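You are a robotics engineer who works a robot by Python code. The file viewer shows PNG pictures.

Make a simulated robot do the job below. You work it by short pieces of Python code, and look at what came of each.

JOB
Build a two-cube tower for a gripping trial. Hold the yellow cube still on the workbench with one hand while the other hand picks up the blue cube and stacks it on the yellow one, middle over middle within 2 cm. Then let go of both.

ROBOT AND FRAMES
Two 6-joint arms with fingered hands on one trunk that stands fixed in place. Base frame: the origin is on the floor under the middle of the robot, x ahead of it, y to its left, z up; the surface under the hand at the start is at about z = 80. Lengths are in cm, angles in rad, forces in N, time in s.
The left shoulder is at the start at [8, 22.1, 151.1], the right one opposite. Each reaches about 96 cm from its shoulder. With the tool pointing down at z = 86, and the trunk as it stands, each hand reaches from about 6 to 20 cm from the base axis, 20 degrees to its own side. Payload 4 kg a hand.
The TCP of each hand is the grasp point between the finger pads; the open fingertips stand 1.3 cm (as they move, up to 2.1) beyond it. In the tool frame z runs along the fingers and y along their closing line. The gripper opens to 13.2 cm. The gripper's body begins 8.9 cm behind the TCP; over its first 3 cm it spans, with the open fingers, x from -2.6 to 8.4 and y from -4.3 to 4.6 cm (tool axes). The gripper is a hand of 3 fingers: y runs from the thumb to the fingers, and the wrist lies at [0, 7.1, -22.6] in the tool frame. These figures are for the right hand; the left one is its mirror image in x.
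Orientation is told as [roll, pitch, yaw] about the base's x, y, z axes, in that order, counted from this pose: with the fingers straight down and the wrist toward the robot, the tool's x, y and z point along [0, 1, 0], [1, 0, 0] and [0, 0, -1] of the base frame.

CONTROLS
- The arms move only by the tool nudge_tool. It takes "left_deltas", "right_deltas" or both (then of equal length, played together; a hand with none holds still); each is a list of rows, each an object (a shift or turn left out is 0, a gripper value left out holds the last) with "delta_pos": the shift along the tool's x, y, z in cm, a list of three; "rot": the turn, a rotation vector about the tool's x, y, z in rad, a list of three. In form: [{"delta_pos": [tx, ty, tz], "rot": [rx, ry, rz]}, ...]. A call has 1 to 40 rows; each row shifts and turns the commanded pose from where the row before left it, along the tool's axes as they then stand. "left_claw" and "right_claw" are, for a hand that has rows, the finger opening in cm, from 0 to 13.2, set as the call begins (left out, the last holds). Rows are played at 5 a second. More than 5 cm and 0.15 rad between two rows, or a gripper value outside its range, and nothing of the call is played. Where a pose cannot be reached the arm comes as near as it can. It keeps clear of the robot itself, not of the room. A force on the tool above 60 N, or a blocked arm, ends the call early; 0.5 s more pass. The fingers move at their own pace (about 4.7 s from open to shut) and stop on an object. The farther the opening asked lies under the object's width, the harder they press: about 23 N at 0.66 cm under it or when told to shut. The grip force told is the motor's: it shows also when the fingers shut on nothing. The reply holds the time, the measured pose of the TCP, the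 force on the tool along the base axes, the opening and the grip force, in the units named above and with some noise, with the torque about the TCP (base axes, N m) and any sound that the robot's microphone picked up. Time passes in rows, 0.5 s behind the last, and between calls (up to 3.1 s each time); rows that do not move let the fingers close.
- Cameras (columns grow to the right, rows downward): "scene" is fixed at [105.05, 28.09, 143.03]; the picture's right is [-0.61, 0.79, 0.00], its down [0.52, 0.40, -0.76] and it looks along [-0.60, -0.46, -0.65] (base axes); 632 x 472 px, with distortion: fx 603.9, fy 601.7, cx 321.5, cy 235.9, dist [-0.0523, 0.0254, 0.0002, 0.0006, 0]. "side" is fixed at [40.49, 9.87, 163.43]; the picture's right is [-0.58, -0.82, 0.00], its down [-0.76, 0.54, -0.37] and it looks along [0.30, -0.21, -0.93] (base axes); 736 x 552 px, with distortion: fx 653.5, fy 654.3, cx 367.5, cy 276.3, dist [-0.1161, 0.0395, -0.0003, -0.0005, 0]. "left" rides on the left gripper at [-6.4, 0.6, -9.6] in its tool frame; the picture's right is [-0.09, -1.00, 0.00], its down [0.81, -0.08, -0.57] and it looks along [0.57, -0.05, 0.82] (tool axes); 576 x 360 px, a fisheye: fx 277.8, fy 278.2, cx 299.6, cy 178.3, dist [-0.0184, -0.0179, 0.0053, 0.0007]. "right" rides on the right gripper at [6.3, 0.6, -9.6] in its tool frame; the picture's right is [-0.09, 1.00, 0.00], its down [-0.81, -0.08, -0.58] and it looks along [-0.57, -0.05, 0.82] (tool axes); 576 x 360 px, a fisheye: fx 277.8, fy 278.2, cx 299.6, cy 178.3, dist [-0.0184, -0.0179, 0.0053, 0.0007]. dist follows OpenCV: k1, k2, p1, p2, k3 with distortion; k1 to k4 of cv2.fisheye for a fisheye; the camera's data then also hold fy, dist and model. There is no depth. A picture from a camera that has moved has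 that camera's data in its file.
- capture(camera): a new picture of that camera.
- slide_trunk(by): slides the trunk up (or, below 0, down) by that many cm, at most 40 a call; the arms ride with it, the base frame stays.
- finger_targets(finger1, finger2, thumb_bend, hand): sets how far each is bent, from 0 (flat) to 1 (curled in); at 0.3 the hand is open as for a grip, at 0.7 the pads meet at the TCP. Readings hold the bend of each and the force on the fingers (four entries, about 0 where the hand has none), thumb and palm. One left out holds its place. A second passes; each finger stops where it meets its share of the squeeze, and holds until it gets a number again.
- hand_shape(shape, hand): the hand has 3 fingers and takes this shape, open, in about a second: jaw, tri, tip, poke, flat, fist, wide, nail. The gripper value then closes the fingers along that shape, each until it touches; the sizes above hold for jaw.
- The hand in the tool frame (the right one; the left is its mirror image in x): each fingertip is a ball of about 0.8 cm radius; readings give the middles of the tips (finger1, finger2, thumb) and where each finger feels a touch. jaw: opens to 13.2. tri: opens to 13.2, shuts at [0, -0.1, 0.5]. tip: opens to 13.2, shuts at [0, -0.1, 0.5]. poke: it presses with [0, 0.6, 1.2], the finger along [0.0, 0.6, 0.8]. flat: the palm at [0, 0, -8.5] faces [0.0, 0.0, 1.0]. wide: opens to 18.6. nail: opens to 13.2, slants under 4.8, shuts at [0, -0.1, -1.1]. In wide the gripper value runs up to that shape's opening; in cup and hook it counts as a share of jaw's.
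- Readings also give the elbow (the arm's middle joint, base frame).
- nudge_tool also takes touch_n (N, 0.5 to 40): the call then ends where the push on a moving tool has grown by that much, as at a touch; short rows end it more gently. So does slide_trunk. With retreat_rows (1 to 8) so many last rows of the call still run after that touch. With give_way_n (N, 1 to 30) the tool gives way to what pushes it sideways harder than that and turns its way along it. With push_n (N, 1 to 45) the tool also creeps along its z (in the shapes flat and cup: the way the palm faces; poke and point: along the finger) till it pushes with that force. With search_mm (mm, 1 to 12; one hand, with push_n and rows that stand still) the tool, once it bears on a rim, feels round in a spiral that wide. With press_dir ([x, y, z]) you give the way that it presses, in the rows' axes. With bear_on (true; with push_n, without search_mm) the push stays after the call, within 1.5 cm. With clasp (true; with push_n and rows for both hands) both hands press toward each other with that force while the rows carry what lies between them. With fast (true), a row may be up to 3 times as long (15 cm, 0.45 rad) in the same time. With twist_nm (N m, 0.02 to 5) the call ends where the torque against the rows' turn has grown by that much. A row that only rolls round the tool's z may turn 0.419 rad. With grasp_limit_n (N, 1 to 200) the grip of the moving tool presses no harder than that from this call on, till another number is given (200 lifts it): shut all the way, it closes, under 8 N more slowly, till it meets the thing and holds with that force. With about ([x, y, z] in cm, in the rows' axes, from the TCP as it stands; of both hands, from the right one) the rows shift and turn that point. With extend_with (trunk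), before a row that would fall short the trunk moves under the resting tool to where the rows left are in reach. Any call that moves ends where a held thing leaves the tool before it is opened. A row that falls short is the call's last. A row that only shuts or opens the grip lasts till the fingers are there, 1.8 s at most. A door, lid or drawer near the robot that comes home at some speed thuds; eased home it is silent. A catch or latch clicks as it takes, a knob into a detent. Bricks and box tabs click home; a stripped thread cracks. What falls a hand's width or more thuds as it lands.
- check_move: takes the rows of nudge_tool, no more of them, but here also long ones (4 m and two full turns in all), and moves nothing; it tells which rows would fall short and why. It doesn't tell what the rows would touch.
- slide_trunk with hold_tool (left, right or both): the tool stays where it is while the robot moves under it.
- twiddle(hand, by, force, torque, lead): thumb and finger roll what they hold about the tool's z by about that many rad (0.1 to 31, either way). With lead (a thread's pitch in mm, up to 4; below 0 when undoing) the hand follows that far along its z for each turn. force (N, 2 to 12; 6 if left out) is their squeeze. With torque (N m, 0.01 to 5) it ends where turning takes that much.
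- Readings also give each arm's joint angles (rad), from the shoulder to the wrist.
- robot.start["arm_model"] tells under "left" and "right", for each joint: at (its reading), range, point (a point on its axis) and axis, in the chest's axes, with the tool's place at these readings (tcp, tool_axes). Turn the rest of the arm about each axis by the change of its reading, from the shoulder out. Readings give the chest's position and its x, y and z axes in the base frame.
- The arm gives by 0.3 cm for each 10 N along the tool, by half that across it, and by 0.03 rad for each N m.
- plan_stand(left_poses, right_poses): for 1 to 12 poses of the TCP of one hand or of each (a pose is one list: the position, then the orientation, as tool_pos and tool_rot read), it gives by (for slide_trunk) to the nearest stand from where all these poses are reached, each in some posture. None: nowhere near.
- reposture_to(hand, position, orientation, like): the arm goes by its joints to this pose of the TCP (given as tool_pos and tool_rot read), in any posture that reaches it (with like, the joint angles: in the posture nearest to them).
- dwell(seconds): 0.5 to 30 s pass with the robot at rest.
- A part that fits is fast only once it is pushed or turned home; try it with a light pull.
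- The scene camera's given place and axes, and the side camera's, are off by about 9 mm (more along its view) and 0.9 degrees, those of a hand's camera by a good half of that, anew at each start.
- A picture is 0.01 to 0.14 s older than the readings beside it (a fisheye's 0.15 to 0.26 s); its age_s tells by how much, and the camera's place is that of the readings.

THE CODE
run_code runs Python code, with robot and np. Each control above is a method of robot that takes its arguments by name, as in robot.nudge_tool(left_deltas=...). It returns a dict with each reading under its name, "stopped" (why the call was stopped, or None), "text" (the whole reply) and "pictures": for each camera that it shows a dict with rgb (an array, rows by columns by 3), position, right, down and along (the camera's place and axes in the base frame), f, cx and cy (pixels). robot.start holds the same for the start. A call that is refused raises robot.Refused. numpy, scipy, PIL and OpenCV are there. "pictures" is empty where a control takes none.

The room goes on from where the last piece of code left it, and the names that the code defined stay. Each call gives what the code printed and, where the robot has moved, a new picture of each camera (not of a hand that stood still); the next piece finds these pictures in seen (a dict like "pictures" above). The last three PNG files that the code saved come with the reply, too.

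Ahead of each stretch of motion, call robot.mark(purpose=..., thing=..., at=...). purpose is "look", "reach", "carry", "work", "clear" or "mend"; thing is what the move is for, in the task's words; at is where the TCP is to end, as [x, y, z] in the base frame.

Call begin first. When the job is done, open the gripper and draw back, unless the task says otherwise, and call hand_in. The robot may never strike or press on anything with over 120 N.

Request:
begin()

```text
The code runs in /workdir/runs/start0.
time_s: 0.0
left_tool_pos: [72.81, 22.05, 99.75]
left_tool_rot: [0.001, -0.499, 0.001]
left_force: [-0.6, -0.6, -0.2]
left_torque: [0.0, 0.03, -0.02]
left_finger_gap: 13.2
left_grip_force: 0.1
left_shape: jaw
left_bend: [0.3, 0.3, 0.3]
left_finger forces: [0.1, 0.0, 0.0, 0.0, 0.0, 0.0]
left_fingertips: [[-1.15, 7.43, 0.51], [1.15, 7.41, 0.53], [-0.13, -7.54, 0.4]]
left_joint angles: [0.0, 0.637, 0.0, 1.045, 0.0, -1.878, 0.0]
left_elbow: [33.26, 22.3, 123.18]
right_tool_pos: [67.49, -22.4, 99.62]
right_tool_rot: [0.001, 0.002, 0.0]
right_force: [-0.5, -0.5, -1.0]
right_torque: [-0.03, 0.01, 0.01]
right_finger_gap: 13.17
right_grip_force: 0.2
right_shape: jaw
right_bend: [0.3, 0.3, 0.3]
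right_finger forces: [0.0, 0.1, 0.0, 0.0, 0.0, 0.0]
right_fingertips: [[1.16, 7.42, 0.5], [-1.23, 7.44, 0.58], [-0.06, -7.48, 0.38]]
right_joint angles: [0.003, 1.018, 0.0, 0.302, -0.002, -2.016, -0.003]
right_elbow: [42.05, -22.05, 134.67]
trunk travel left (down, up): [-76.3, 7.7]
chest position: [0.62, 0.03, 151.15]
chest axes: [[1.0, -0.0002, -0.0039], [0.0002, 1.0, 0.0], [0.0039, 0.0, 1.0]]
at 0 s; pictures: scene, right, left, side
```

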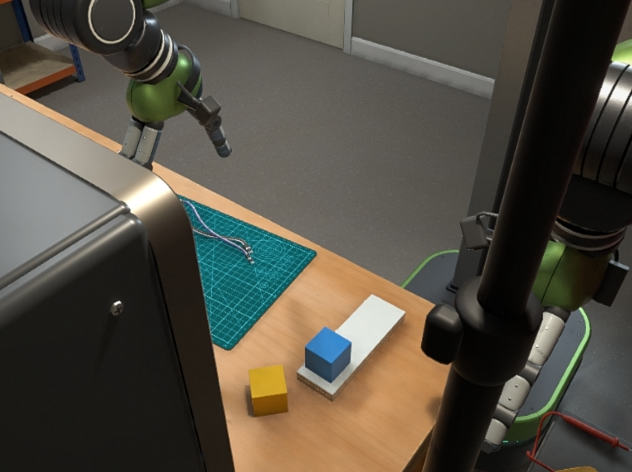

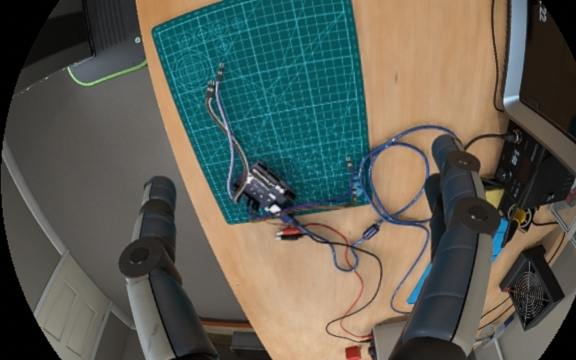

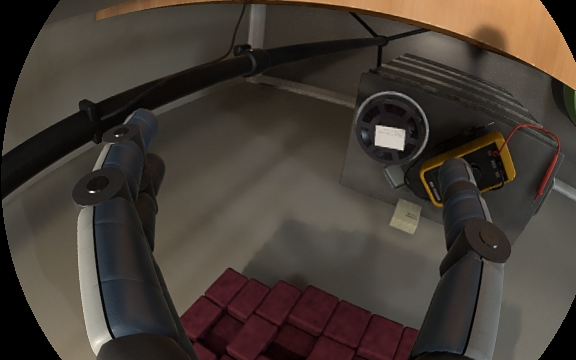

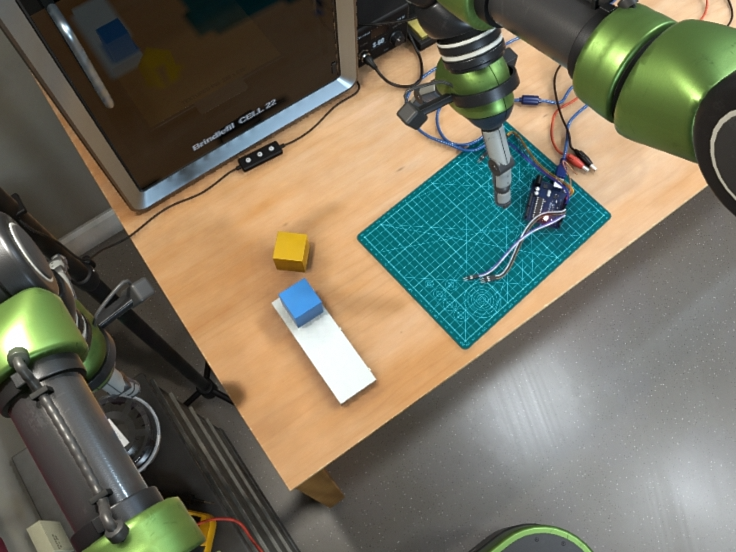

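```python
import cv2, json
from PIL import Image
S=robot.start
print(S.keys())
for k,v in S['pictures'].items():
    print(k,{a:(b if a!='rgb' else b.shape) for a,b in v.items()})
print(json.dumps(S['arm_model'],default=lambda o:np.asarray(o).tolist()))
def crop(p,box,sc,name):
    im=Image.fromarray(np.asarray(p['rgb']).astype(np.uint8)).crop(box)
    im=im.resize((im.width*sc,im.height*sc),Image.BICUBIC); im.save(name)
crop(S['pictures']['scene'],(230,280,420,430),6,'a.png')
crop(S['pictures']['side'],(250,215,400,415),6,'b.png')
crop(S['pictures']['side'],(0,0,736,552),2,'c.png')
```

```text
dict_keys(['stopped', 'text', 'time_s', 'left_tool_pos', 'left_tool_rot', 'left_force', 'left_torque', 'left_finger_gap', 'left_grip_force', 'left_shape', 'left_bend', 'left_finger forces', 'left_fingertips', 'left_joint angles', 'left_elbow', 'right_tool_pos', 'right_tool_rot', 'right_force', 'right_torque', 'right_finger_gap', 'right_grip_force', 'right_shape', 'right_bend', 'right_finger forces', 'right_fingertips', 'right_joint angles', 'right_elbow', 'trunk travel left (down, up)', 'chest position', 'chest axes', 'pictures', 'arm_model'])
scene {'position': array([105.05,  28.09, 143.03]), 'right': array([-0.6111,  0.7915,  0.    ]), 'down': array([ 0.5181,  0.4   , -0.756 ]), 'along': array([-0.5984, -0.462 , -0.6545]), 'f': 603.9, 'cx': 321.5, 'cy': 235.9, 'fy': 601.7, 'dist': array([-0.0523,  0.0254,  0.0002,  0.0006,  0.    ]), 'model': 'radial', 'age_s': 0.089, 'rgb': (472, 632, 3)}
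right {'position': array([ 67.88, -15.96, 109.1 ]), 'right': array([ 0.9957, -0.0926, -0.0029]), 'down': array([-0.074 , -0.8142,  0.5759]), 'along': array([-0.0557, -0.5732, -0.8175]), 'f': 277.8, 'cx': 299.6, 'cy': 178.3, 'fy': 278.2, 'dist': array([-0.0184, -0.0179,  0.0053,  0.0007]), 'model': 'fisheye', 'age_s': 0.206, 'rgb': (360, 576, 3)}
left {'position': array([ 68.79,  15.73, 108.59]), 'right': array([-0.8745, -0.092 , -0.4763]), 'down': array([-0.3412,  0.8147,  0.469 ]), 'along': array([ 0.3449,  0.5726, -0.7437]), 'f': 277.8, 'cx': 299.6, 'cy': 178.3, 'fy': 278.2, 'dist': array([-0.0184, -0.0179,  0.0053,  0.0007]), 'model': 'fisheye', 'age_s': 0.18, 'rgb': (360, 576, 3)}
side {'position': array([ 40.49,   9.87, 163.43]), 'right': array([-0.578, -0.816,  0.   ]), 'down': array([-0.7576,  0.5366, -0.3716]), 'along': array([ 0.3032, -0.2148, -0.9284]), 'f': 653.5, 'cx': 367.5, 'cy': 276.3, 'fy': 654.3, 'dist': array([-0.1161,  0.0395, -0.0003, -0.0005,  0.    ]), 'model': 'radial', 'age_s': 0.058, 'rgb': (552, 736, 3)}
{"left": {"at": [0.0, 0.63722, 0.0, 1.0458, -0.00017, -1.87832, -0.00035], "range": [[-1.8675, 1.8675], [-1.15192, 2.16421], [0.0, 0.0], [0.03491, 2.56563], [-2.86234, 2.86234], [-2.00713, 2.00713], [-3.00197, 3.00197]], "point": [[7.37, 22.08, 10.4], [7.41, 22.08, 0.04], [14.13, 22.08, -8.97], [32.88, 22.08, -27.74], [44.19, 22.08, -30.24], [67.29, 22.08, -27.55], [65.95, 22.08, -34.42]], "axis": [[-0.0039, 0.0, 1.0], [-0.0001, -1.0, 0.0], [0.0, 0.0, 0.0], [-0.0001, -1.0, 0.0], [-0.9933, 0.0, -0.1158], [0.0, -1.0, -0.0001], [0.1902, -0.0001, 0.9817]], "slides": [false, false, false, false, false, false, false], "tcp": [72.05, 22.08, -50.7], "tool_axes": [[0.0003, 1.0, 0.0], [0.8743, -0.0003, 0.4854], [0.4854, -0.0001, -0.8743]]}, "right": {"at":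 [0.00279, 1.01823, 0.0, 0.30177, -0.00192, -2.01603, -0.00262], "range": [[-1.8675, 1.8675], [-1.15192, 2.16421], [0.0, 0.0], [0.03491, 2.56563], [-2.86234, 2.86234], [-2.00713, 2.00713], [-3.00197, 3.00197]], "point": [[7.37, -22.08, 10.4], [7.41, -22.08, 0.04], [17.0, -22.11, -5.82], [41.38, -22.18, -16.28], [51.06, -22.21, -22.63], [73.62, -22.27, -28.32], [69.15, -22.27, -33.71]], "axis": [[0.0039, 0.0, -1.0], [-0.0028, -1.0, 0.0], [0.0, 0.0, 0.0], [-0.0028, -1.0, 0.0], [0.9697, -0.0027, -0.2444], [-0.0023, -1.0, 0.0018], [-0.6382, 0.0001, -0.7699]], "slides": [false, false, false, false, false, false, false], "tcp": [66.68, -22.27, -50.92], "tool_axes": [[0.0003, 1.0, -0.0001], [1.0, -0.0003, 0.006], [0.006, -0.0001, -1.0]]}}
at 0 s; pictures: a.png, b.png, c.png
```

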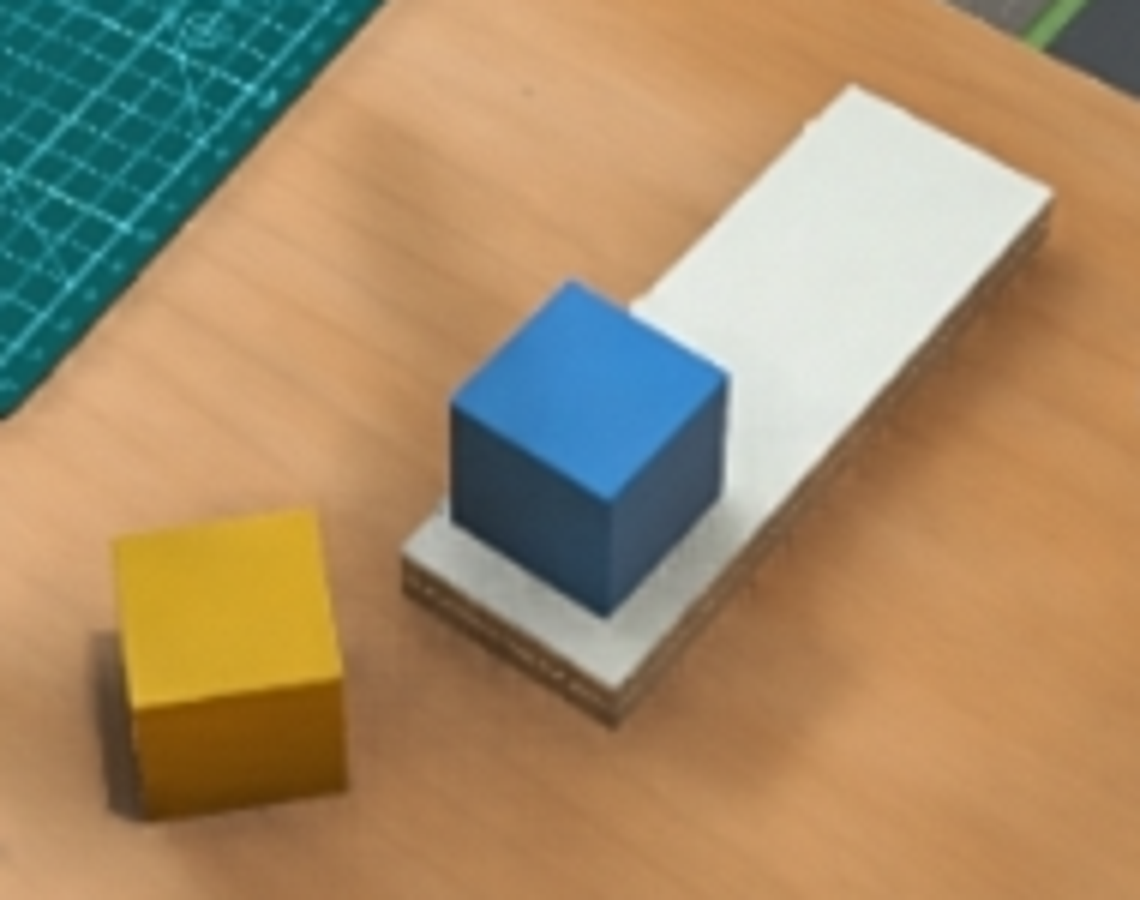

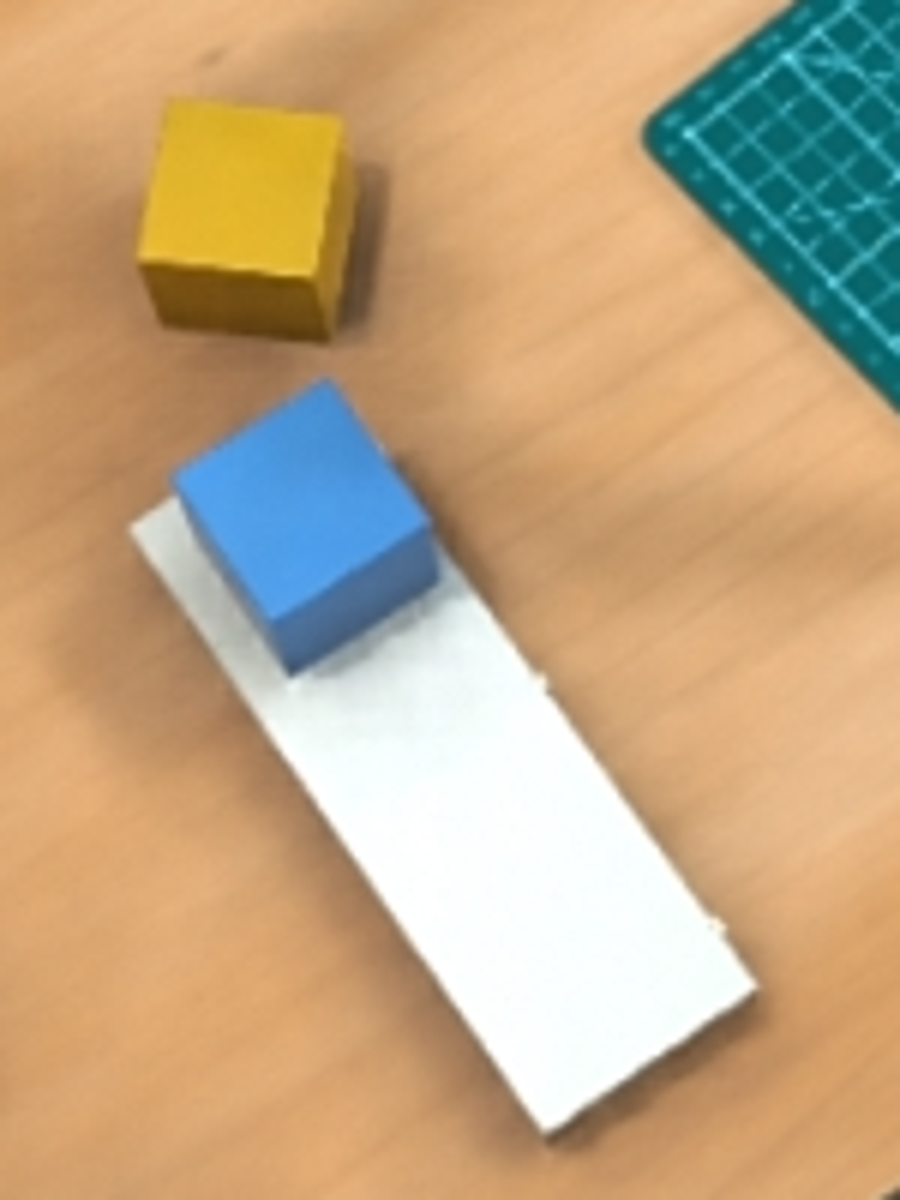

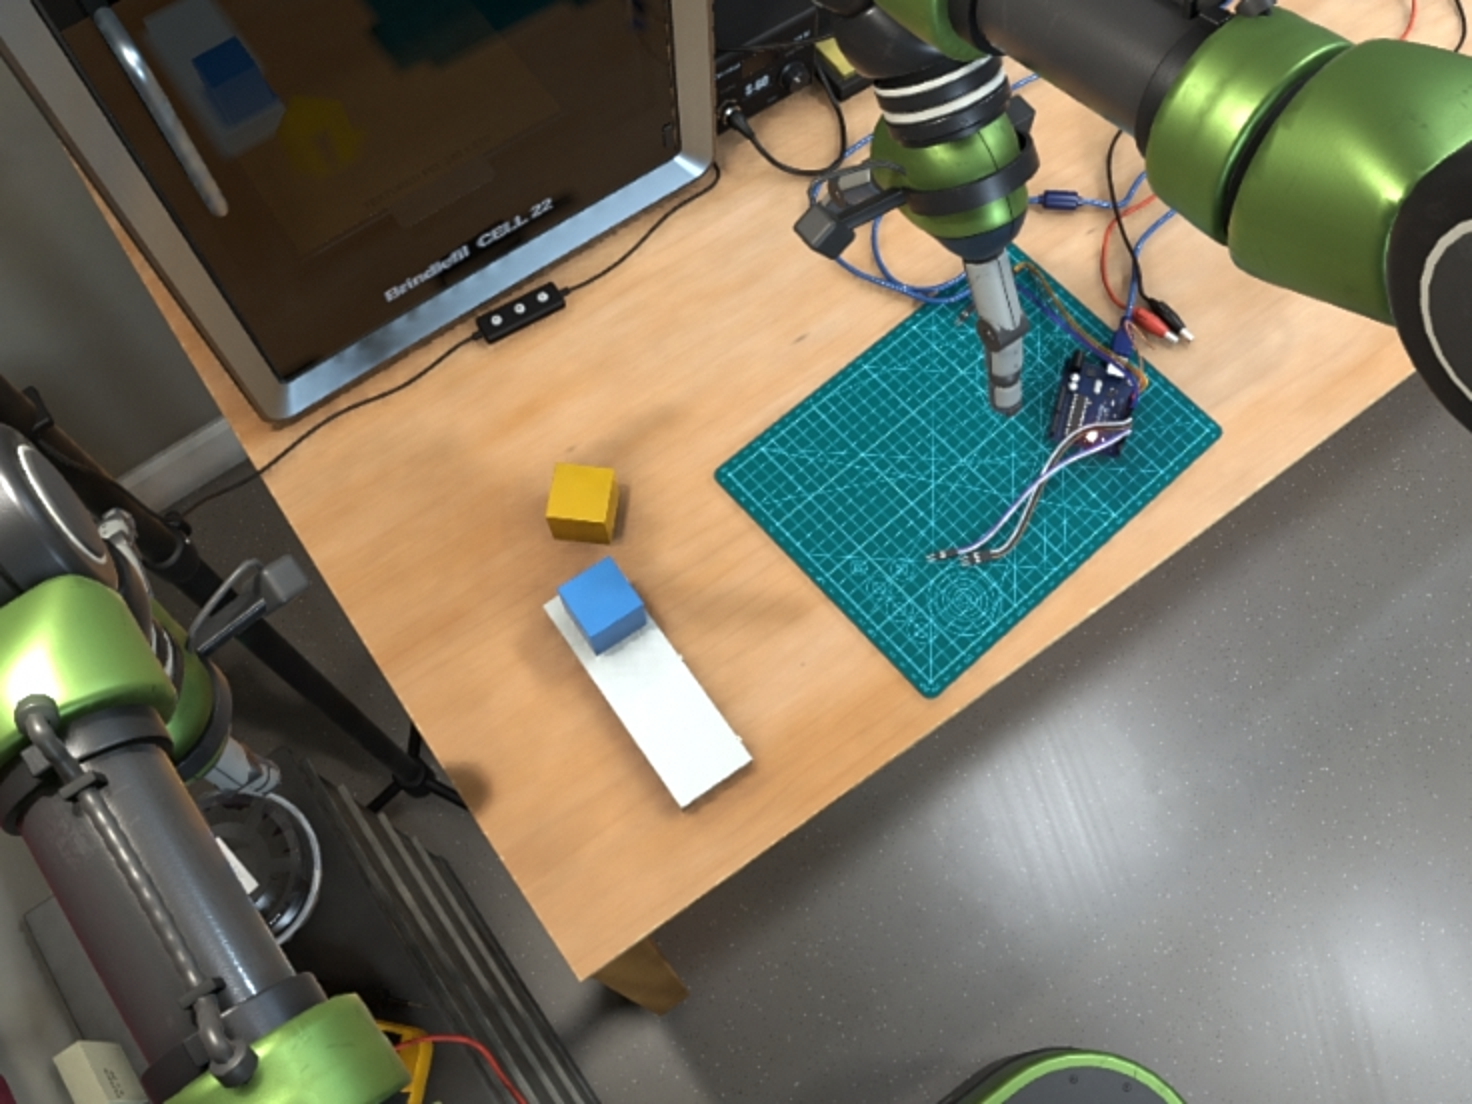

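```python
from scipy.spatial.transform import Rotation as Rot
from scipy.optimize import least_squares
np.set_printoptions(precision=2,suppress=True,linewidth=160)
def Kof(p): return np.array([[p['f'],0,p['cx']],[0,p.get('fy',p['f']),p['cy']],[0,0,1.]])
def Rof(p): return np.array([p['right'],p['down'],p['along']],float).T
def ray(p,uv):
    uv=np.array(uv,float).reshape(1,1,2)
    if p['model']=='fisheye': n=cv2.fisheye.undistortPoints(uv,Kof(p),np.array(p['dist'],float).reshape(4,1)).ravel()
    else: n=cv2.undistortPoints(uv,Kof(p),np.array(p['dist'],float)).ravel()
    d=Rof(p)@np.array([n[0],n[1],1]); return np.array(p['position'],float),d/np.linalg.norm(d)
def proj(p,X):
    X=np.atleast_2d(np.array(X,float)); c=(X-np.array(p['position']))@Rof(p)
    if p['model']=='fisheye':
        r=np.hypot(c[:,0],c[:,1]); th=np.arctan2(r,c[:,2]); k=p['dist']
        td=th*(1+k[0]*th**2+k[1]*th**4+k[2]*th**6+k[3]*th**8)
        return np.c_[p['f']*td*c[:,0]/r+p['cx'],p['fy']*td*c[:,1]/r+p['cy']]
    return cv2.projectPoints(c,np.zeros(3),np.zeros(3),Kof(p),np.array(p['dist'],float))[0].reshape(-1,2)
def onz(p,uv,z):
    o,d=ray(p,uv); return o+d*(z-o[2])/d[2]
def tri(*obs):
    A=np.zeros((3,3));b=np.zeros(3);rs=[ray(p,uv) for p,uv in obs]
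    for o,d in rs:
        M=np.eye(3)-np.outer(d,d);A+=M;b+=M@o
    X=np.linalg.solve(A,b)
    return X,[round(float(np.linalg.norm(np.cross(X-o,d))),2) for o,d in rs]
sc=S['pictures']['scene'];sd=S['pictures']['side']
A=lambda u,v:(230+(u+.5)/6-.5,280+(v+.5)/6-.5)
B=lambda u,v:(250+(u+.5)/6-.5,215+(v+.5)/6-.5)
for n,l in [('sc y',[A(113,542),A(316,508),A(342,676),A(134,711)]),('sc b',[A(572,281),A(729,375),A(611,501),A(451,403)]),('sc w',[A(853,84),A(1054,191),A(615,688),A(402,549)])]:
    print(n,[onz(sc,q,{'y':84.5,'b':86,'w':81}[n[-1]]) for q in l])
for n,l in [('sd y',[B(168,98),B(343,116),B(314,277),B(138,260)]),('sd b',[B(328,377),B(431,520),B(274,621),B(172,477)]),('sd w',[B(757,987),B(546,1136),B(130,527)])]:
    print(n,[onz(sd,q,{'y':84.5,'b':86,'w':81}[n[-1]]) for q in l])
```

```text
sc y [array([76.02, -5.23, 84.5 ]), array([72.94, -2.61, 84.5 ]), array([75.65,  0.35, 84.5 ]), array([78.66, -2.25, 84.5 ])]
sc b [array([66.17, -1.4 , 86.  ]), array([66.21,  2.58, 86.  ]), array([70.14,  2.59, 86.  ]), array([70.16, -1.37, 86.  ])]
sc w [array([53.89, -2.43, 81.  ]), array([53.89,  3.11, 81.  ]), array([70.75,  3.22, 81.  ]), array([70.73, -2.34, 81.  ])]
sd y [array([78.58, -2.33, 84.5 ]), array([75.94, -5.29, 84.5 ]), array([73.05, -2.63, 84.5 ]), array([75.63,  0.32, 84.5 ])]
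sd b [array([70.32, -1.37, 86.  ]), array([66.37, -1.36, 86.  ]), array([66.41,  2.54, 86.  ]), array([70.33,  2.57, 86.  ])]
sd w [array([55.23, -1.87, 81.  ]), array([55.2 ,  3.62, 81.  ]), array([71.79,  3.5 , 81.  ])]
at 0 s; pictures: none, as the robot has not moved
```

```python
print('yellow top')
for a,b in [(A(113,542),B(343,116)),(A(316,508),B(314,277)),(A(342,676),B(138,260)),(A(134,711),B(168,98))]: print(tri((sc,a),(sd,b)))
print('yellow bottom',tri((sc,A(346,790)),(sd,B(162,325))))
print('blue top')
for a,b in [(A(572,281),B(431,520)),(A(729,375),B(274,621)),(A(611,501),B(172,477)),(A(451,403),B(328,377))]: print(tri((sc,a),(sd,b)))
print('blue bottom',tri((sc,A(722,494)),(sd,B(291,677))))
print('board')
for a,b in [(A(853,84),B(757,987)),(A(1054,191),B(546,1136)),(A(615,688),B(130,527))]: print(tri((sc,a),(sd,b)))
print('mat',tri((sc,(317,253)),(sd,(466,349))),tri((sc,(229,350)),(sd,(357,237))))
for n,uv in dict(benchcorner=(291,490),benchedge=(130,238),benchedge2=(35,80),benchfront=(706,186),printerL=(138,212),printerR=(358,88),remote1=(240,165),remote2=(282,148),mat1=(357,237),mat2=(466,349),mat3=(611,216)).items(): print(n,onz(sd,uv,80.3))
crop(sc,(0,0,632,472),2,'a.png');crop(S['pictures']['left'],(0,0,576,360),2,'b.png');crop(S['pictures']['right'],(0,0,576,360),2,'c.png')
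```

```text
yellow top
(array([75.98, -5.29, 84.41]), [0.01, 0.01])
(array([73.  , -2.59, 84.59]), [0.03, 0.03])
(array([75.64,  0.32, 84.47]), [0.01, 0.01])
(array([78.62, -2.33, 84.4 ]), [0.02, 0.02])
yellow bottom (array([75.68,  0.26, 80.58]), [0.01, 0.01])
blue top
(array([66.3 , -1.32, 86.19]), [0.02, 0.02])
(array([66.33,  2.61, 86.17]), [0.05, 0.05])
(array([70.25,  2.62, 86.16]), [0.04, 0.04])
(array([70.25, -1.32, 86.15]), [0.03, 0.03])
blue bottom (array([66.35,  2.62, 82.32]), [0.03, 0.03])
board
(array([55.  , -1.72, 82.36]), [0.04, 0.04])
(array([54.97,  3.68, 82.32]), [0.04, 0.04])
(array([71.36,  3.62, 82.1 ]), [0.03, 0.03])
mat (array([ 51.69, -13.92,  80.75]), [0.05, 0.05]) (array([ 73.27, -11.58,  80.54]), [0.05, 0.05])
benchcorner [50.04 14.59 80.3 ]
benchedge [91.98 14.86 80.3 ]
benchedge2 [126.89  14.9   80.3 ]
benchfront [ 50.15 -59.28  80.3 ]
printerL [95.02 11.97 80.3 ]
printerR [ 94.37 -26.48  80.3 ]
remote1 [93.04 -4.2  80.3 ]
remote2 [ 91.89 -10.86  80.3 ]
mat1 [ 73.34 -11.59  80.3 ]
mat2 [ 51.73 -14.    80.3 ]
mat3 [ 54.91 -43.58  80.3 ]
at 0 s; pictures: a.png, b.png, c.png
```

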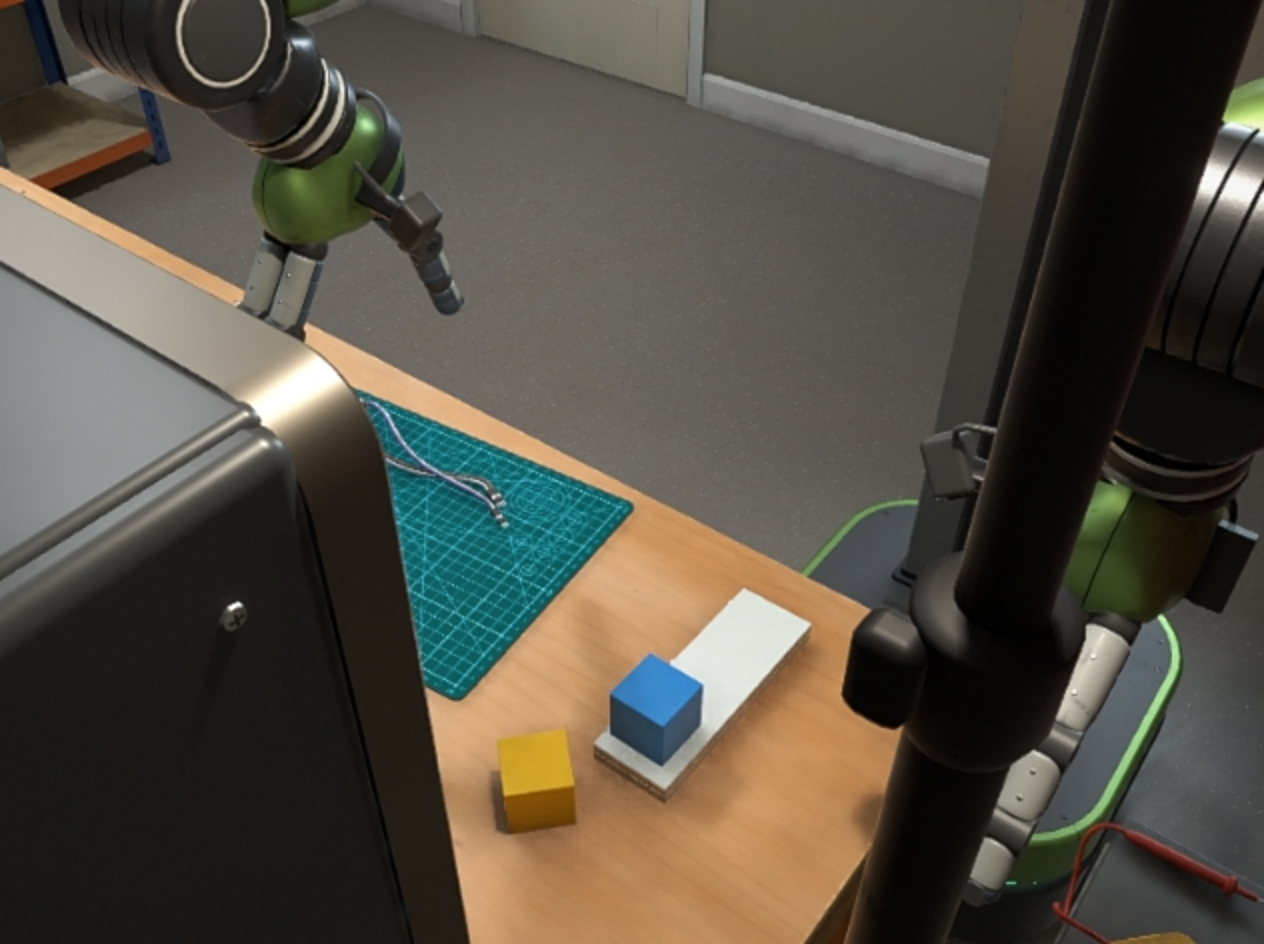

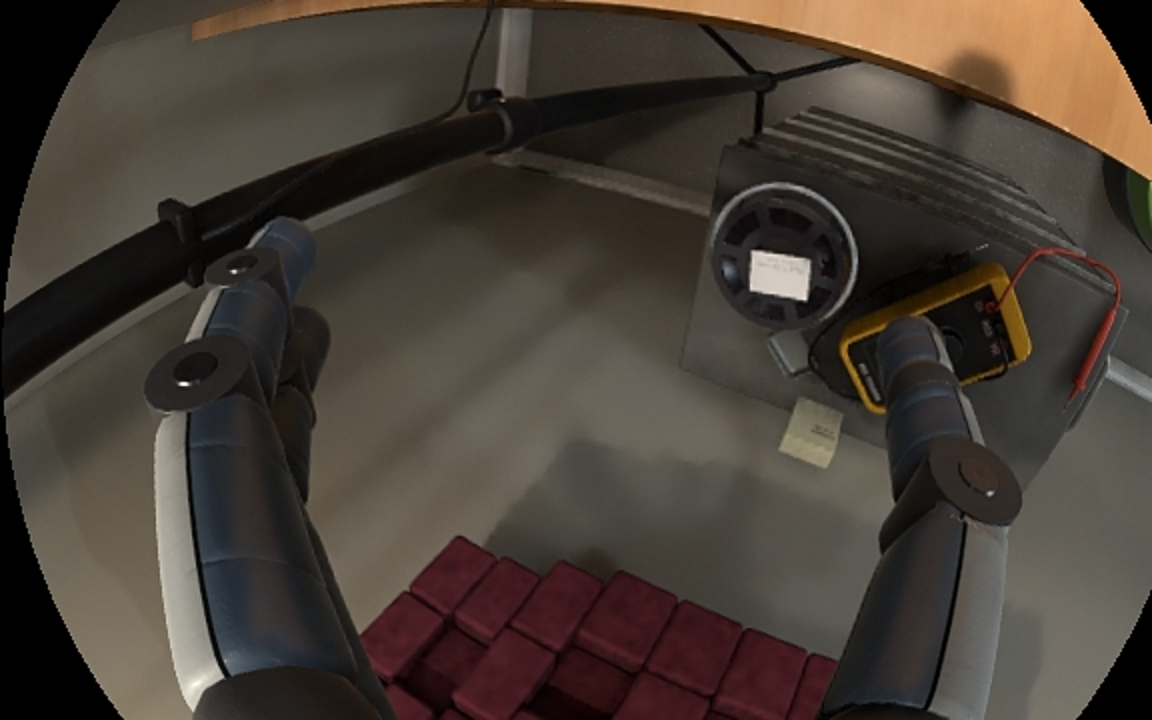

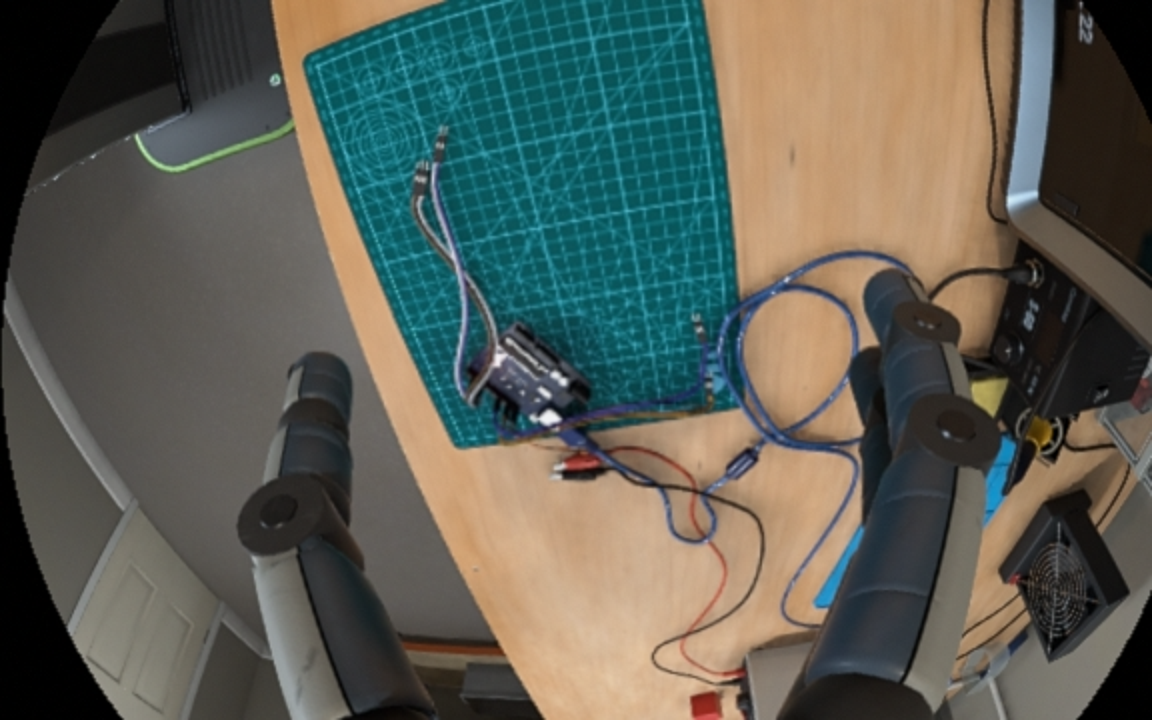

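```python
R0=np.array([[0,1,0],[1,0,0],[0,0,-1.]]).T
def Rtool(rpy): return Rot.from_euler('xyz',rpy).as_matrix()@R0
def rpy_of(R): return Rot.from_matrix(R@R0.T).as_euler('xyz')
lf=S['pictures']['left'];rt=S['pictures']['right']
print(Rtool(S['left_tool_rot']).T)
# pole: intersect horizontal bearings
obs=[(sc,(588,0)),(sc,(455,465)),(sd,(25,212)),(sd,(140,330)),(sd,(205,388)),(lf,(95,120)),(lf,(258,62)),(lf,(380,41))]
Am=[];bm=[]
for p,uv in obs:
    o,d=ray(p,uv);n=np.array([-d[1],d[0]]);n/=np.linalg.norm(n);Am.append(n);bm.append(n@o[:2])
x=np.linalg.lstsq(np.array(Am),np.array(bm),rcond=None)[0];print('pole',x,np.array(Am)@x-bm)
def onx(p,uv,x):
    o,d=ray(p,uv); return o+d*(x-o[0])/d[0]
print('handle',[onx(sd,(110,105),x) for x in (91,94)],[onx(sd,(52,5),x) for x in (91,94)])
print('printer top',onx(sc,(0,93),94.5),onx(sc,(170,183),94.5),onx(sc,(232,470),94.5))
crop(sc,(50,0,260,180),6,'a.png');crop(sd,(385,0,545,220),6,'b.png');crop(sc,(440,150,632,472),4,'c.png')
# finger joints in tool frame from hand cameras
for hand,p,pts in [('right',rt,{'th tip':((160,190),0),'th mid disc':((139,256),1.1),'f tip':((447,149),1.2),'f dist disc':((463,161),2.15),'f mid disc':((477,213),2.3)}),('left',lf,{'th tip':((456,172),0),'th mid disc':((488,238),-1.1),'f tip':((141,125),-1.2),'f dist disc':((120,132),-2.15),'f mid disc':((95,185),-2.3)})]:
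    R=Rtool(S[hand+'_tool_rot']);t=np.array(S[hand+'_tool_pos'])
    for n,(uv,xx) in pts.items():
        o,d=ray(p,uv);o=R.T@(o-t);d=R.T@d
        print(hand,n,o+d*(xx-o[0])/d[0])
    print(proj(p,(R@np.array(S[hand+'_fingertips']).T).T+t), proj(sc,(R@np.array(S[hand+'_fingertips']).T).T+t),proj(sd,(R@np.array(S[hand+'_fingertips']).T).T+t))
```

```text
[[-0.    1.    0.  ]
 [ 0.88  0.    0.48]
 [ 0.48  0.   -0.88]]
pole [94.15 24.43] [ 0.94  0.95  1.19  0.29  0.56 -0.1  -0.05  0.  ]
handle [array([ 91.  ,   7.87, 106.86]), array([ 94.  ,   7.75, 103.5 ])] [array([ 91.  ,   7.91, 121.42]), array([ 94.  ,   7.79, 118.92])]
printer top [ 94.5    1.58 130.35] [ 94.5   13.1  130.38] [ 94.5   13.38 109.99]
right th tip [ 0.   -6.64 -0.38]
right th mid disc [ 1.1  -4.84 -5.17]
right f tip [ 1.2   5.75 -0.75]
right f dist disc [ 2.15  5.01 -3.09]
right f mid disc [ 2.3   4.11 -5.5 ]
[[465.54 134.59]
 [455.34 176.69]
 [152.48 182.48]] [[143.37 217.48]
 [130.22 210.32]
 [226.25 156.38]] [[413.84 116.81]
 [429.64 107.63]
 [502.79 201.92]]
left th tip [ 0.   -8.08  0.98]
left th mid disc [-1.1  -5.94 -4.82]
left f tip [-1.2   7.72  1.02]
left f dist disc [-2.15  7.07 -1.6 ]
left f mid disc [-2.3   5.81 -4.98]
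[[141.23 130.76]
 [150.48 172.5 ]
 [453.49 175.41]] [[453.66 426.45]
 [481.54 443.33]
 [518.98 374.54]] [[ 60.82 264.76]
 [ 41.32 276.92]
 [133.6  389.43]]
at 0 s; pictures: a.png, b.png, c.png
```

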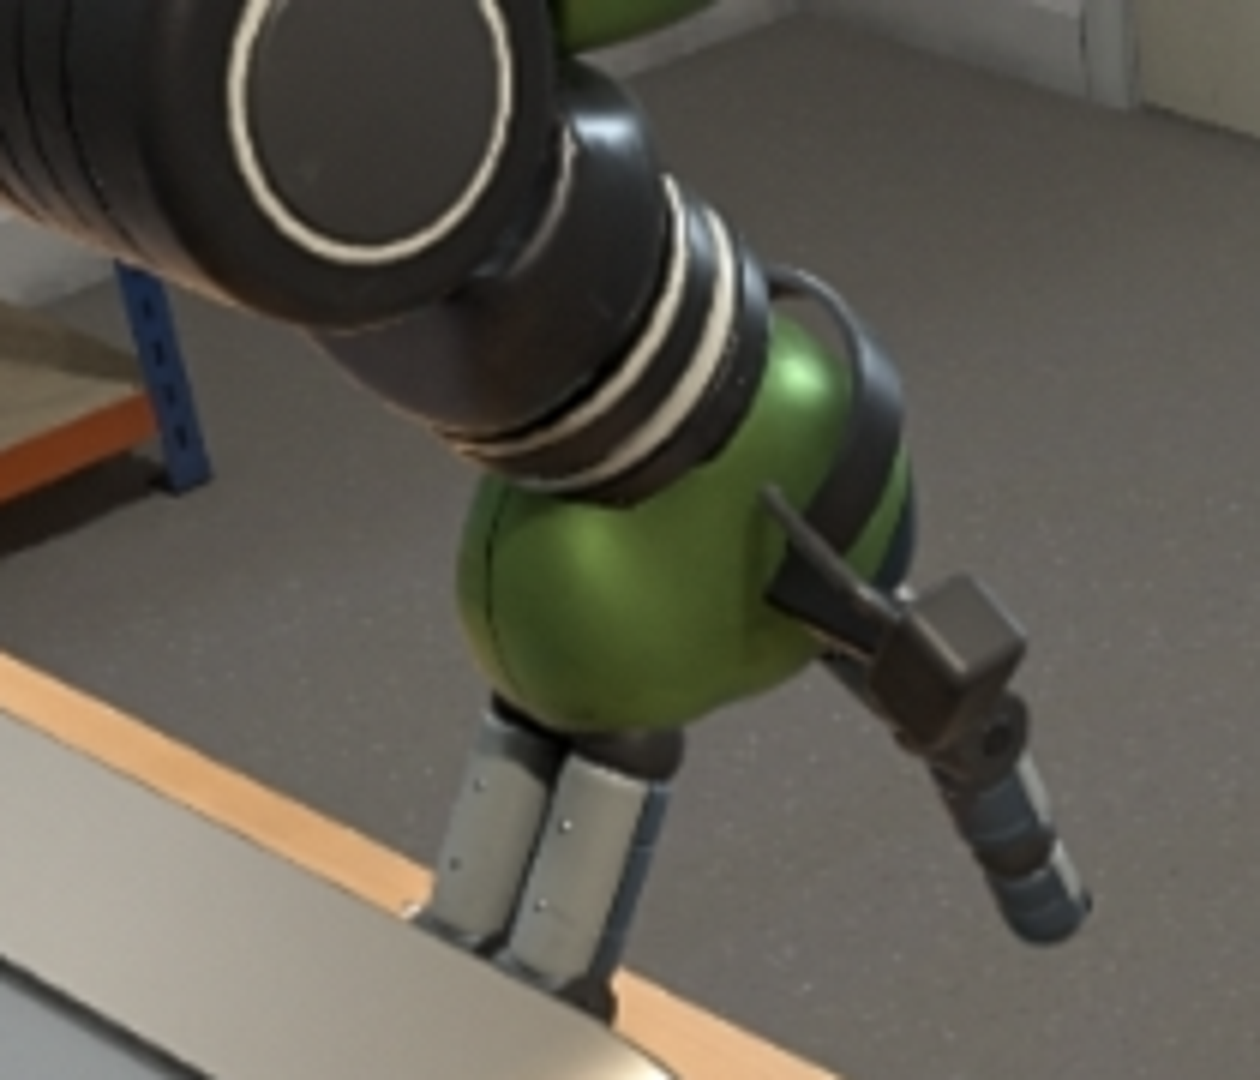

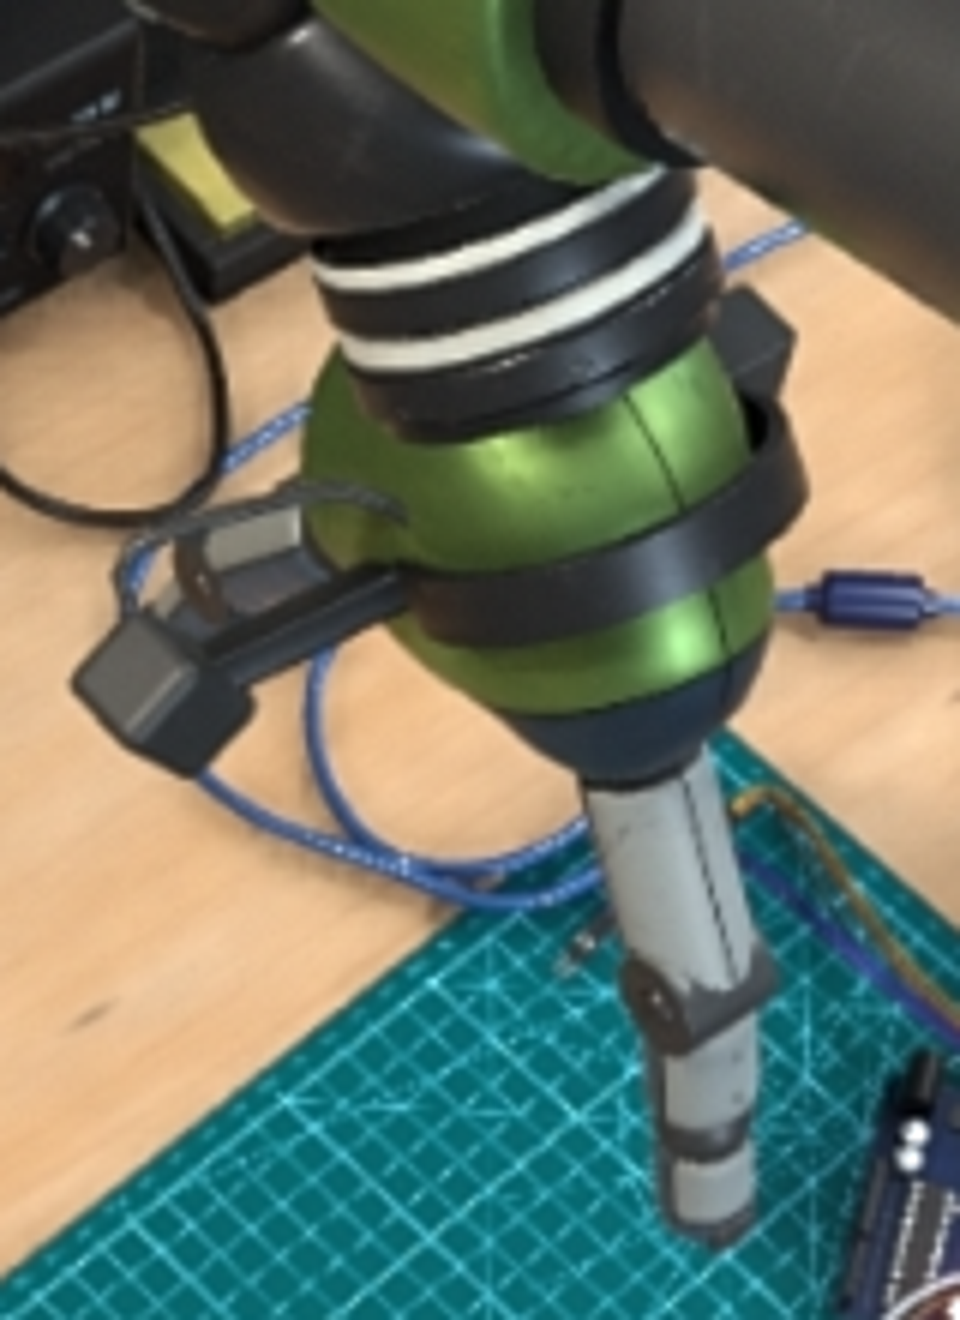

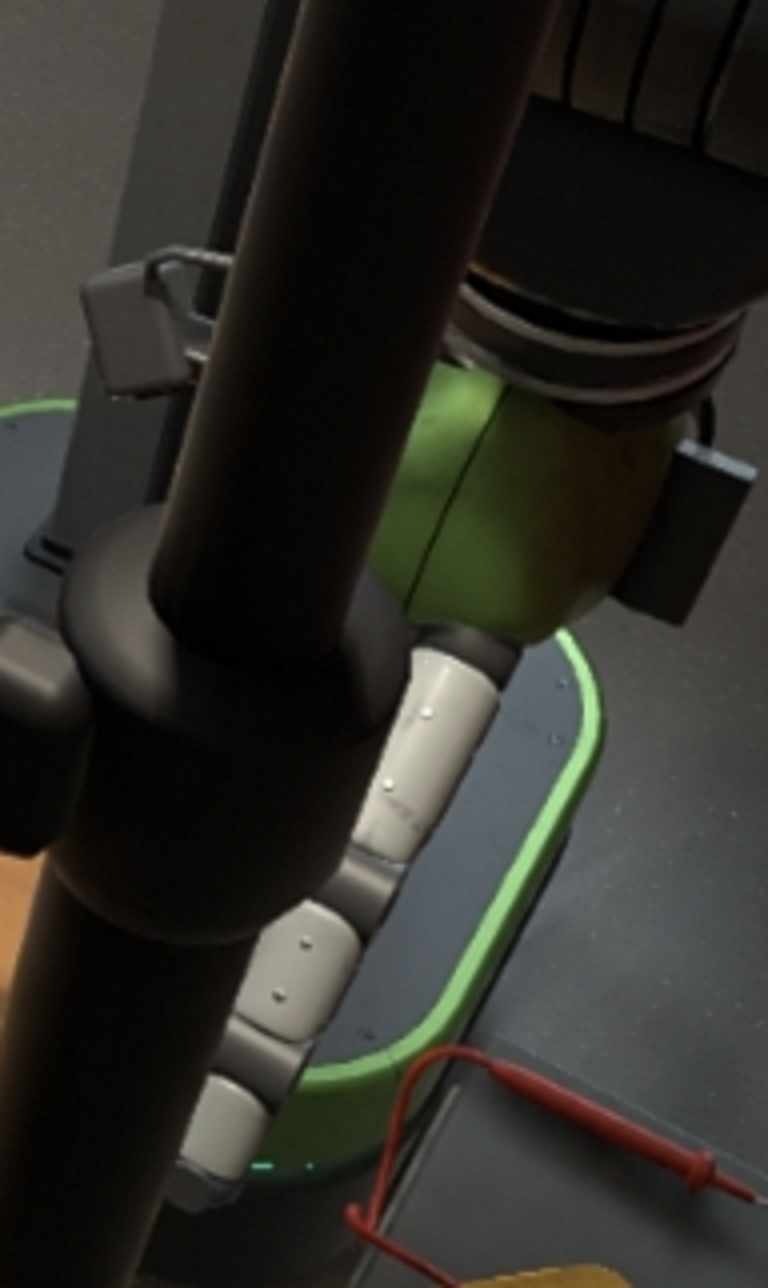

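```python
AM=S['arm_model']
CH0=np.array(S['chest position']);CHR=np.array(S['chest axes']).T
def fk(hand,q,dz=0):
    m=AM[hand];R=np.eye(3);t=np.zeros(3);pts=[]
    for i in range(7):
        a=np.array(m['axis'][i]);p=np.array(m['point'][i]);pts.append(R@p+t)
        if np.linalg.norm(a)<.5: continue
        Ri=Rot.from_rotvec(a/np.linalg.norm(a)*(q[i]-m['at'][i])).as_matrix()
        t=R@(p-Ri@p)+t;R=R@Ri
    c=CH0+[0,0,dz]
    return CHR@(R@np.array(m['tcp'])+t)+c,CHR@R@np.array(m['tool_axes']).T,np.array(pts)@CHR.T+c
IDX=[0,1,3,4,5,6]
def ik(hand,p,R,dz=0,q0=None):
    m=AM[hand];q0=np.array(m['at'] if q0 is None else q0,float);rg=np.array(m['range'])[IDX]
    def f(x):
        q=np.zeros(7);q[IDX]=x;pp,RR,_=fk(hand,q,dz)
        return np.r_[pp-p,20*Rot.from_matrix(RR@R.T).as_rotvec()]
    r=least_squares(f,np.clip(q0[IDX],rg[:,0]+1e-3,rg[:,1]-1e-3),bounds=(rg[:,0],rg[:,1]))
    q=np.zeros(7);q[IDX]=r.x;return q,float(np.linalg.norm(r.fun))
def Rh(hand,yaw,th,pitch=0):  # degrees; th leans the hand so that its camera is on top
    s=1 if hand=='right' else -1
    return Rot.from_euler('z',yaw,degrees=True).as_matrix()@Rot.from_euler('x',s*th,degrees=True).as_matrix()@Rot.from_euler('y',pitch,degrees=True).as_matrix()@R0
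def finger2d(ty,bulge=1.1):
    b=np.array([3.2,-9.7]);t=np.array([ty,1.05]);d=t-b;n=np.array([d[1],-d[0]])/np.linalg.norm(d)
    return [b,b+.48*d+bulge*n,b+.785*d+.75*bulge*n,t]
def spheres(hand,gap):
    s=1 if hand=='right' else -1;out=[];ty=gap/2+.8
    J=finger2d(ty);rad=[1.15,1.15,.95,.8]
    for x,sg in[(1.2,1),(-1.2,1),(0,-1)]:
        for i in range(3):
            for u in np.linspace(0,1,6)[1:]:
                q=J[i]*(1-u)+J[i+1]*u;out.append([x,sg*q[0],q[1],rad[i]*(1-u)+rad[i+1]*u])
    for y in(-1.8,0,1.8): out.append([0,y,-11.3,3.1])
    out+=[[s*7,.6,-10.4,1.9],[s*4.6,.3,-11,1.3],[-s*3.8,0,-12,1.8],[0,1.5,-16,3.4],[0,4,-19,4],[0,7.1,-22.6,6.5]]
    return np.array(out)
def world(hand,p,R,gap):
    a=spheres(hand,gap);return np.c_[a[:,:3]@R.T+p,a[:,3]]
def dbox(W,c,half,yaw):
    q=np.abs((W[:,:3]-c)@Rot.from_euler('z',yaw,degrees=True).as_matrix())-half
    return (np.linalg.norm(np.maximum(q,0),axis=1)+np.minimum(q.max(1),0)-W[:,3])
def dss(a,b): return (np.linalg.norm(a[:,None,:3]-b[None,:,:3],axis=2)-a[:,None,3]-b[None,:,3]).min()
Y=np.array([75.8,-2.47,82.45]);YA=47.8;Bc=np.array([68.28,.65,84.2]);BA=0.;ZT=80.45
def tcp_for(tipmid,R): return np.array(tipmid)-1.05*R[:,2]
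for th in(55,65,72):
  for dl in(0,6,12):
    for so in(0,-.6):
        R=Rh('right',YA-90+dl,th);h=np.array([np.cos(np.radians(YA)),np.sin(np.radians(YA)),0])
        p=tcp_for(Y+so*h+[0,0,.25],R);Wo=world('right',p,R,5.4);Wc=world('right',p,R,4.05)
        o=[]
        for thl,yl in[(30,0),(45,0),(45,10),(55,0)]:
            RL=Rh('left',yl,thl);pl=tcp_for(Bc+[0,.3,.4],RL);o.append(dss(Wc,world('left',pl,RL,5.4)))
        for thl in(30,45,55):
            RL=Rh('left',YA,thl);pl=tcp_for(Y+[0,0,4.4],RL);o.append(dss(Wc,world('left',pl,RL,5.4)))
        print(th,dl,so,'blue open/closed %.2f %.2f board %.2f table %.2f'%(dbox(Wo,Bc,2,0).min(),dbox(Wc,Bc,2,0).min(),dbox(Wo,[63.2,.95,81.35],[8.25,2.75,.9],0).min(),(Wo[:,2]-Wo[:,3]).min()-ZT),np.array(o))
for dz in(-25,-30,-35):
    for hand,R,tm in[('right',Rh('right',-36,65),Y),('left',Rh('left',0,45),Bc),('left',Rh('left',YA,45),Y+[0,0,4.4])]:
        q,e=ik(hand,tcp_for(tm,R),R,dz);print(dz,hand,q,round(e,2),fk(hand,q,dz)[2][[3,5]].ravel())
```

```text
55 0 0 blue open/closed -0.51 -0.07 board 0.52 table 0.47 [-0.02  0.29  0.77  0.5   1.62  1.03  0.6 ]
55 0 -0.6 blue open/closed -0.42 0.05 board 0.30 table 0.47 [0.37 0.66 1.19 0.87 1.88 1.38 0.93]
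55 6 0 blue open/closed -0.17 0.32 board 0.43 table 0.47 [0.32 0.62 1.14 0.83 1.42 0.95 0.57]
55 6 -0.6 blue open/closed -0.14 0.38 board 0.21 table 0.47 [0.7  1.01 1.52 1.22 1.77 1.29 0.94]
55 12 0 blue open/closed 0.13 0.65 board 0.34 table 0.47 [0.67 0.97 1.47 1.18 1.27 0.84 0.54]
55 12 -0.6 blue open/closed 0.22 0.66 board 0.10 table 0.47 [1.03 1.33 1.82 1.54 1.65 1.25 0.96]
65 0 0 blue open/closed -0.42 -0.00 board 0.30 table 0.36 [0.34 0.65 1.11 0.86 1.97 2.05 1.67]
65 0 -0.6 blue open/closed -0.35 0.11 board 0.15 table 0.36 [0.68 1.   1.46 1.2  2.31 2.31 1.97]
65 6 0 blue open/closed -0.10 0.35 board 0.23 table 0.36 [0.66 0.97 1.41 1.17 2.33 1.92 1.59]
65 6 -0.6 blue open/closed -0.08 0.41 board 0.07 table 0.36 [0.97 1.28 1.73 1.49 2.56 2.23 1.87]
65 12 0 blue open/closed 0.17 0.67 board 0.19 table 0.36 [0.95 1.25 1.7  1.46 2.1  1.84 1.55]
65 12 -0.6 blue open/closed 0.28 0.75 board 0.02 table 0.36 [1.23 1.54 1.98 1.75 2.35 2.11 1.84]
72 0 0 blue open/closed -0.44 0.05 board 0.11 table 0.31 [0.59 0.9  1.31 1.1  2.44 2.44 2.38]
72 0 -0.6 blue open/closed -0.37 0.16 board 0.00 table 0.31 [0.88 1.19 1.61 1.4  2.5  2.5  2.5 ]
72 6 0 blue open/closed -0.08 0.39 board 0.07 table 0.31 [0.85 1.16 1.58 1.37 2.75 2.56 2.25]
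72 6 -0.6 blue open/closed -0.03 0.44 board -0.04 table 0.31 [1.12 1.43 1.85 1.64 2.77 2.74 2.45]
72 12 0 blue open/closed 0.20 0.69 board 0.03 table 0.31 [1.1  1.41 1.82 1.62 2.48 2.37 2.16]
72 12 -0.6 blue open/closed 0.31 0.81 board -0.09 table 0.31 [1.34 1.65 2.05 1.85 2.68 2.58 2.38]
-25 right [ 0.03  0.72  0.    0.73  1.22 -1.67  0.13] 0.0 [ 35.47 -22.91 100.35  68.95 -23.94  92.43]
-25 left [-0.07  1.15  0.    0.13  0.7  -2.01 -0.17] 0.02 [ 43.72  19.58 114.3   75.33  17.34 100.9 ]
-25 left [-0.13  0.68  0.    1.12  0.99 -1.61  0.82] 0.0 [ 34.34  18.55  99.4   68.19  13.98 103.54]
-30 right [ 0.03  0.68  0.    0.94  1.24 -1.73  0.29] 0.0 [ 34.61 -22.88  94.46  68.95 -23.94  92.43]
-30 left [-0.07  1.26  0.    0.03  0.71 -2.01 -0.17] 1.57 [ 44.76  19.35 113.17  76.5   16.96 100.07]
-30 left [-0.13  0.71  0.    1.22  1.   -1.68  0.92] 0.0 [ 35.11  18.45  95.2   68.19  13.98 103.55]
-35 right [ 0.03  0.68  0.    1.08  1.27 -1.77  0.43] 0.0 [ 34.67 -22.88  89.52  68.95 -23.94  92.43]
-35 left [-0.08  1.31  0.    0.03  0.73 -2.01 -0.12] 4.06 [ 45.14  19.01 110.34  77.57  16.31  99.14]
-35 left [-0.13  0.76  0.    1.28  1.01 -1.74  1.02] 0.0 [ 36.26  18.29  91.48  68.19  13.98 103.55]
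at 0 s; pictures: none, as the robot has not moved
```

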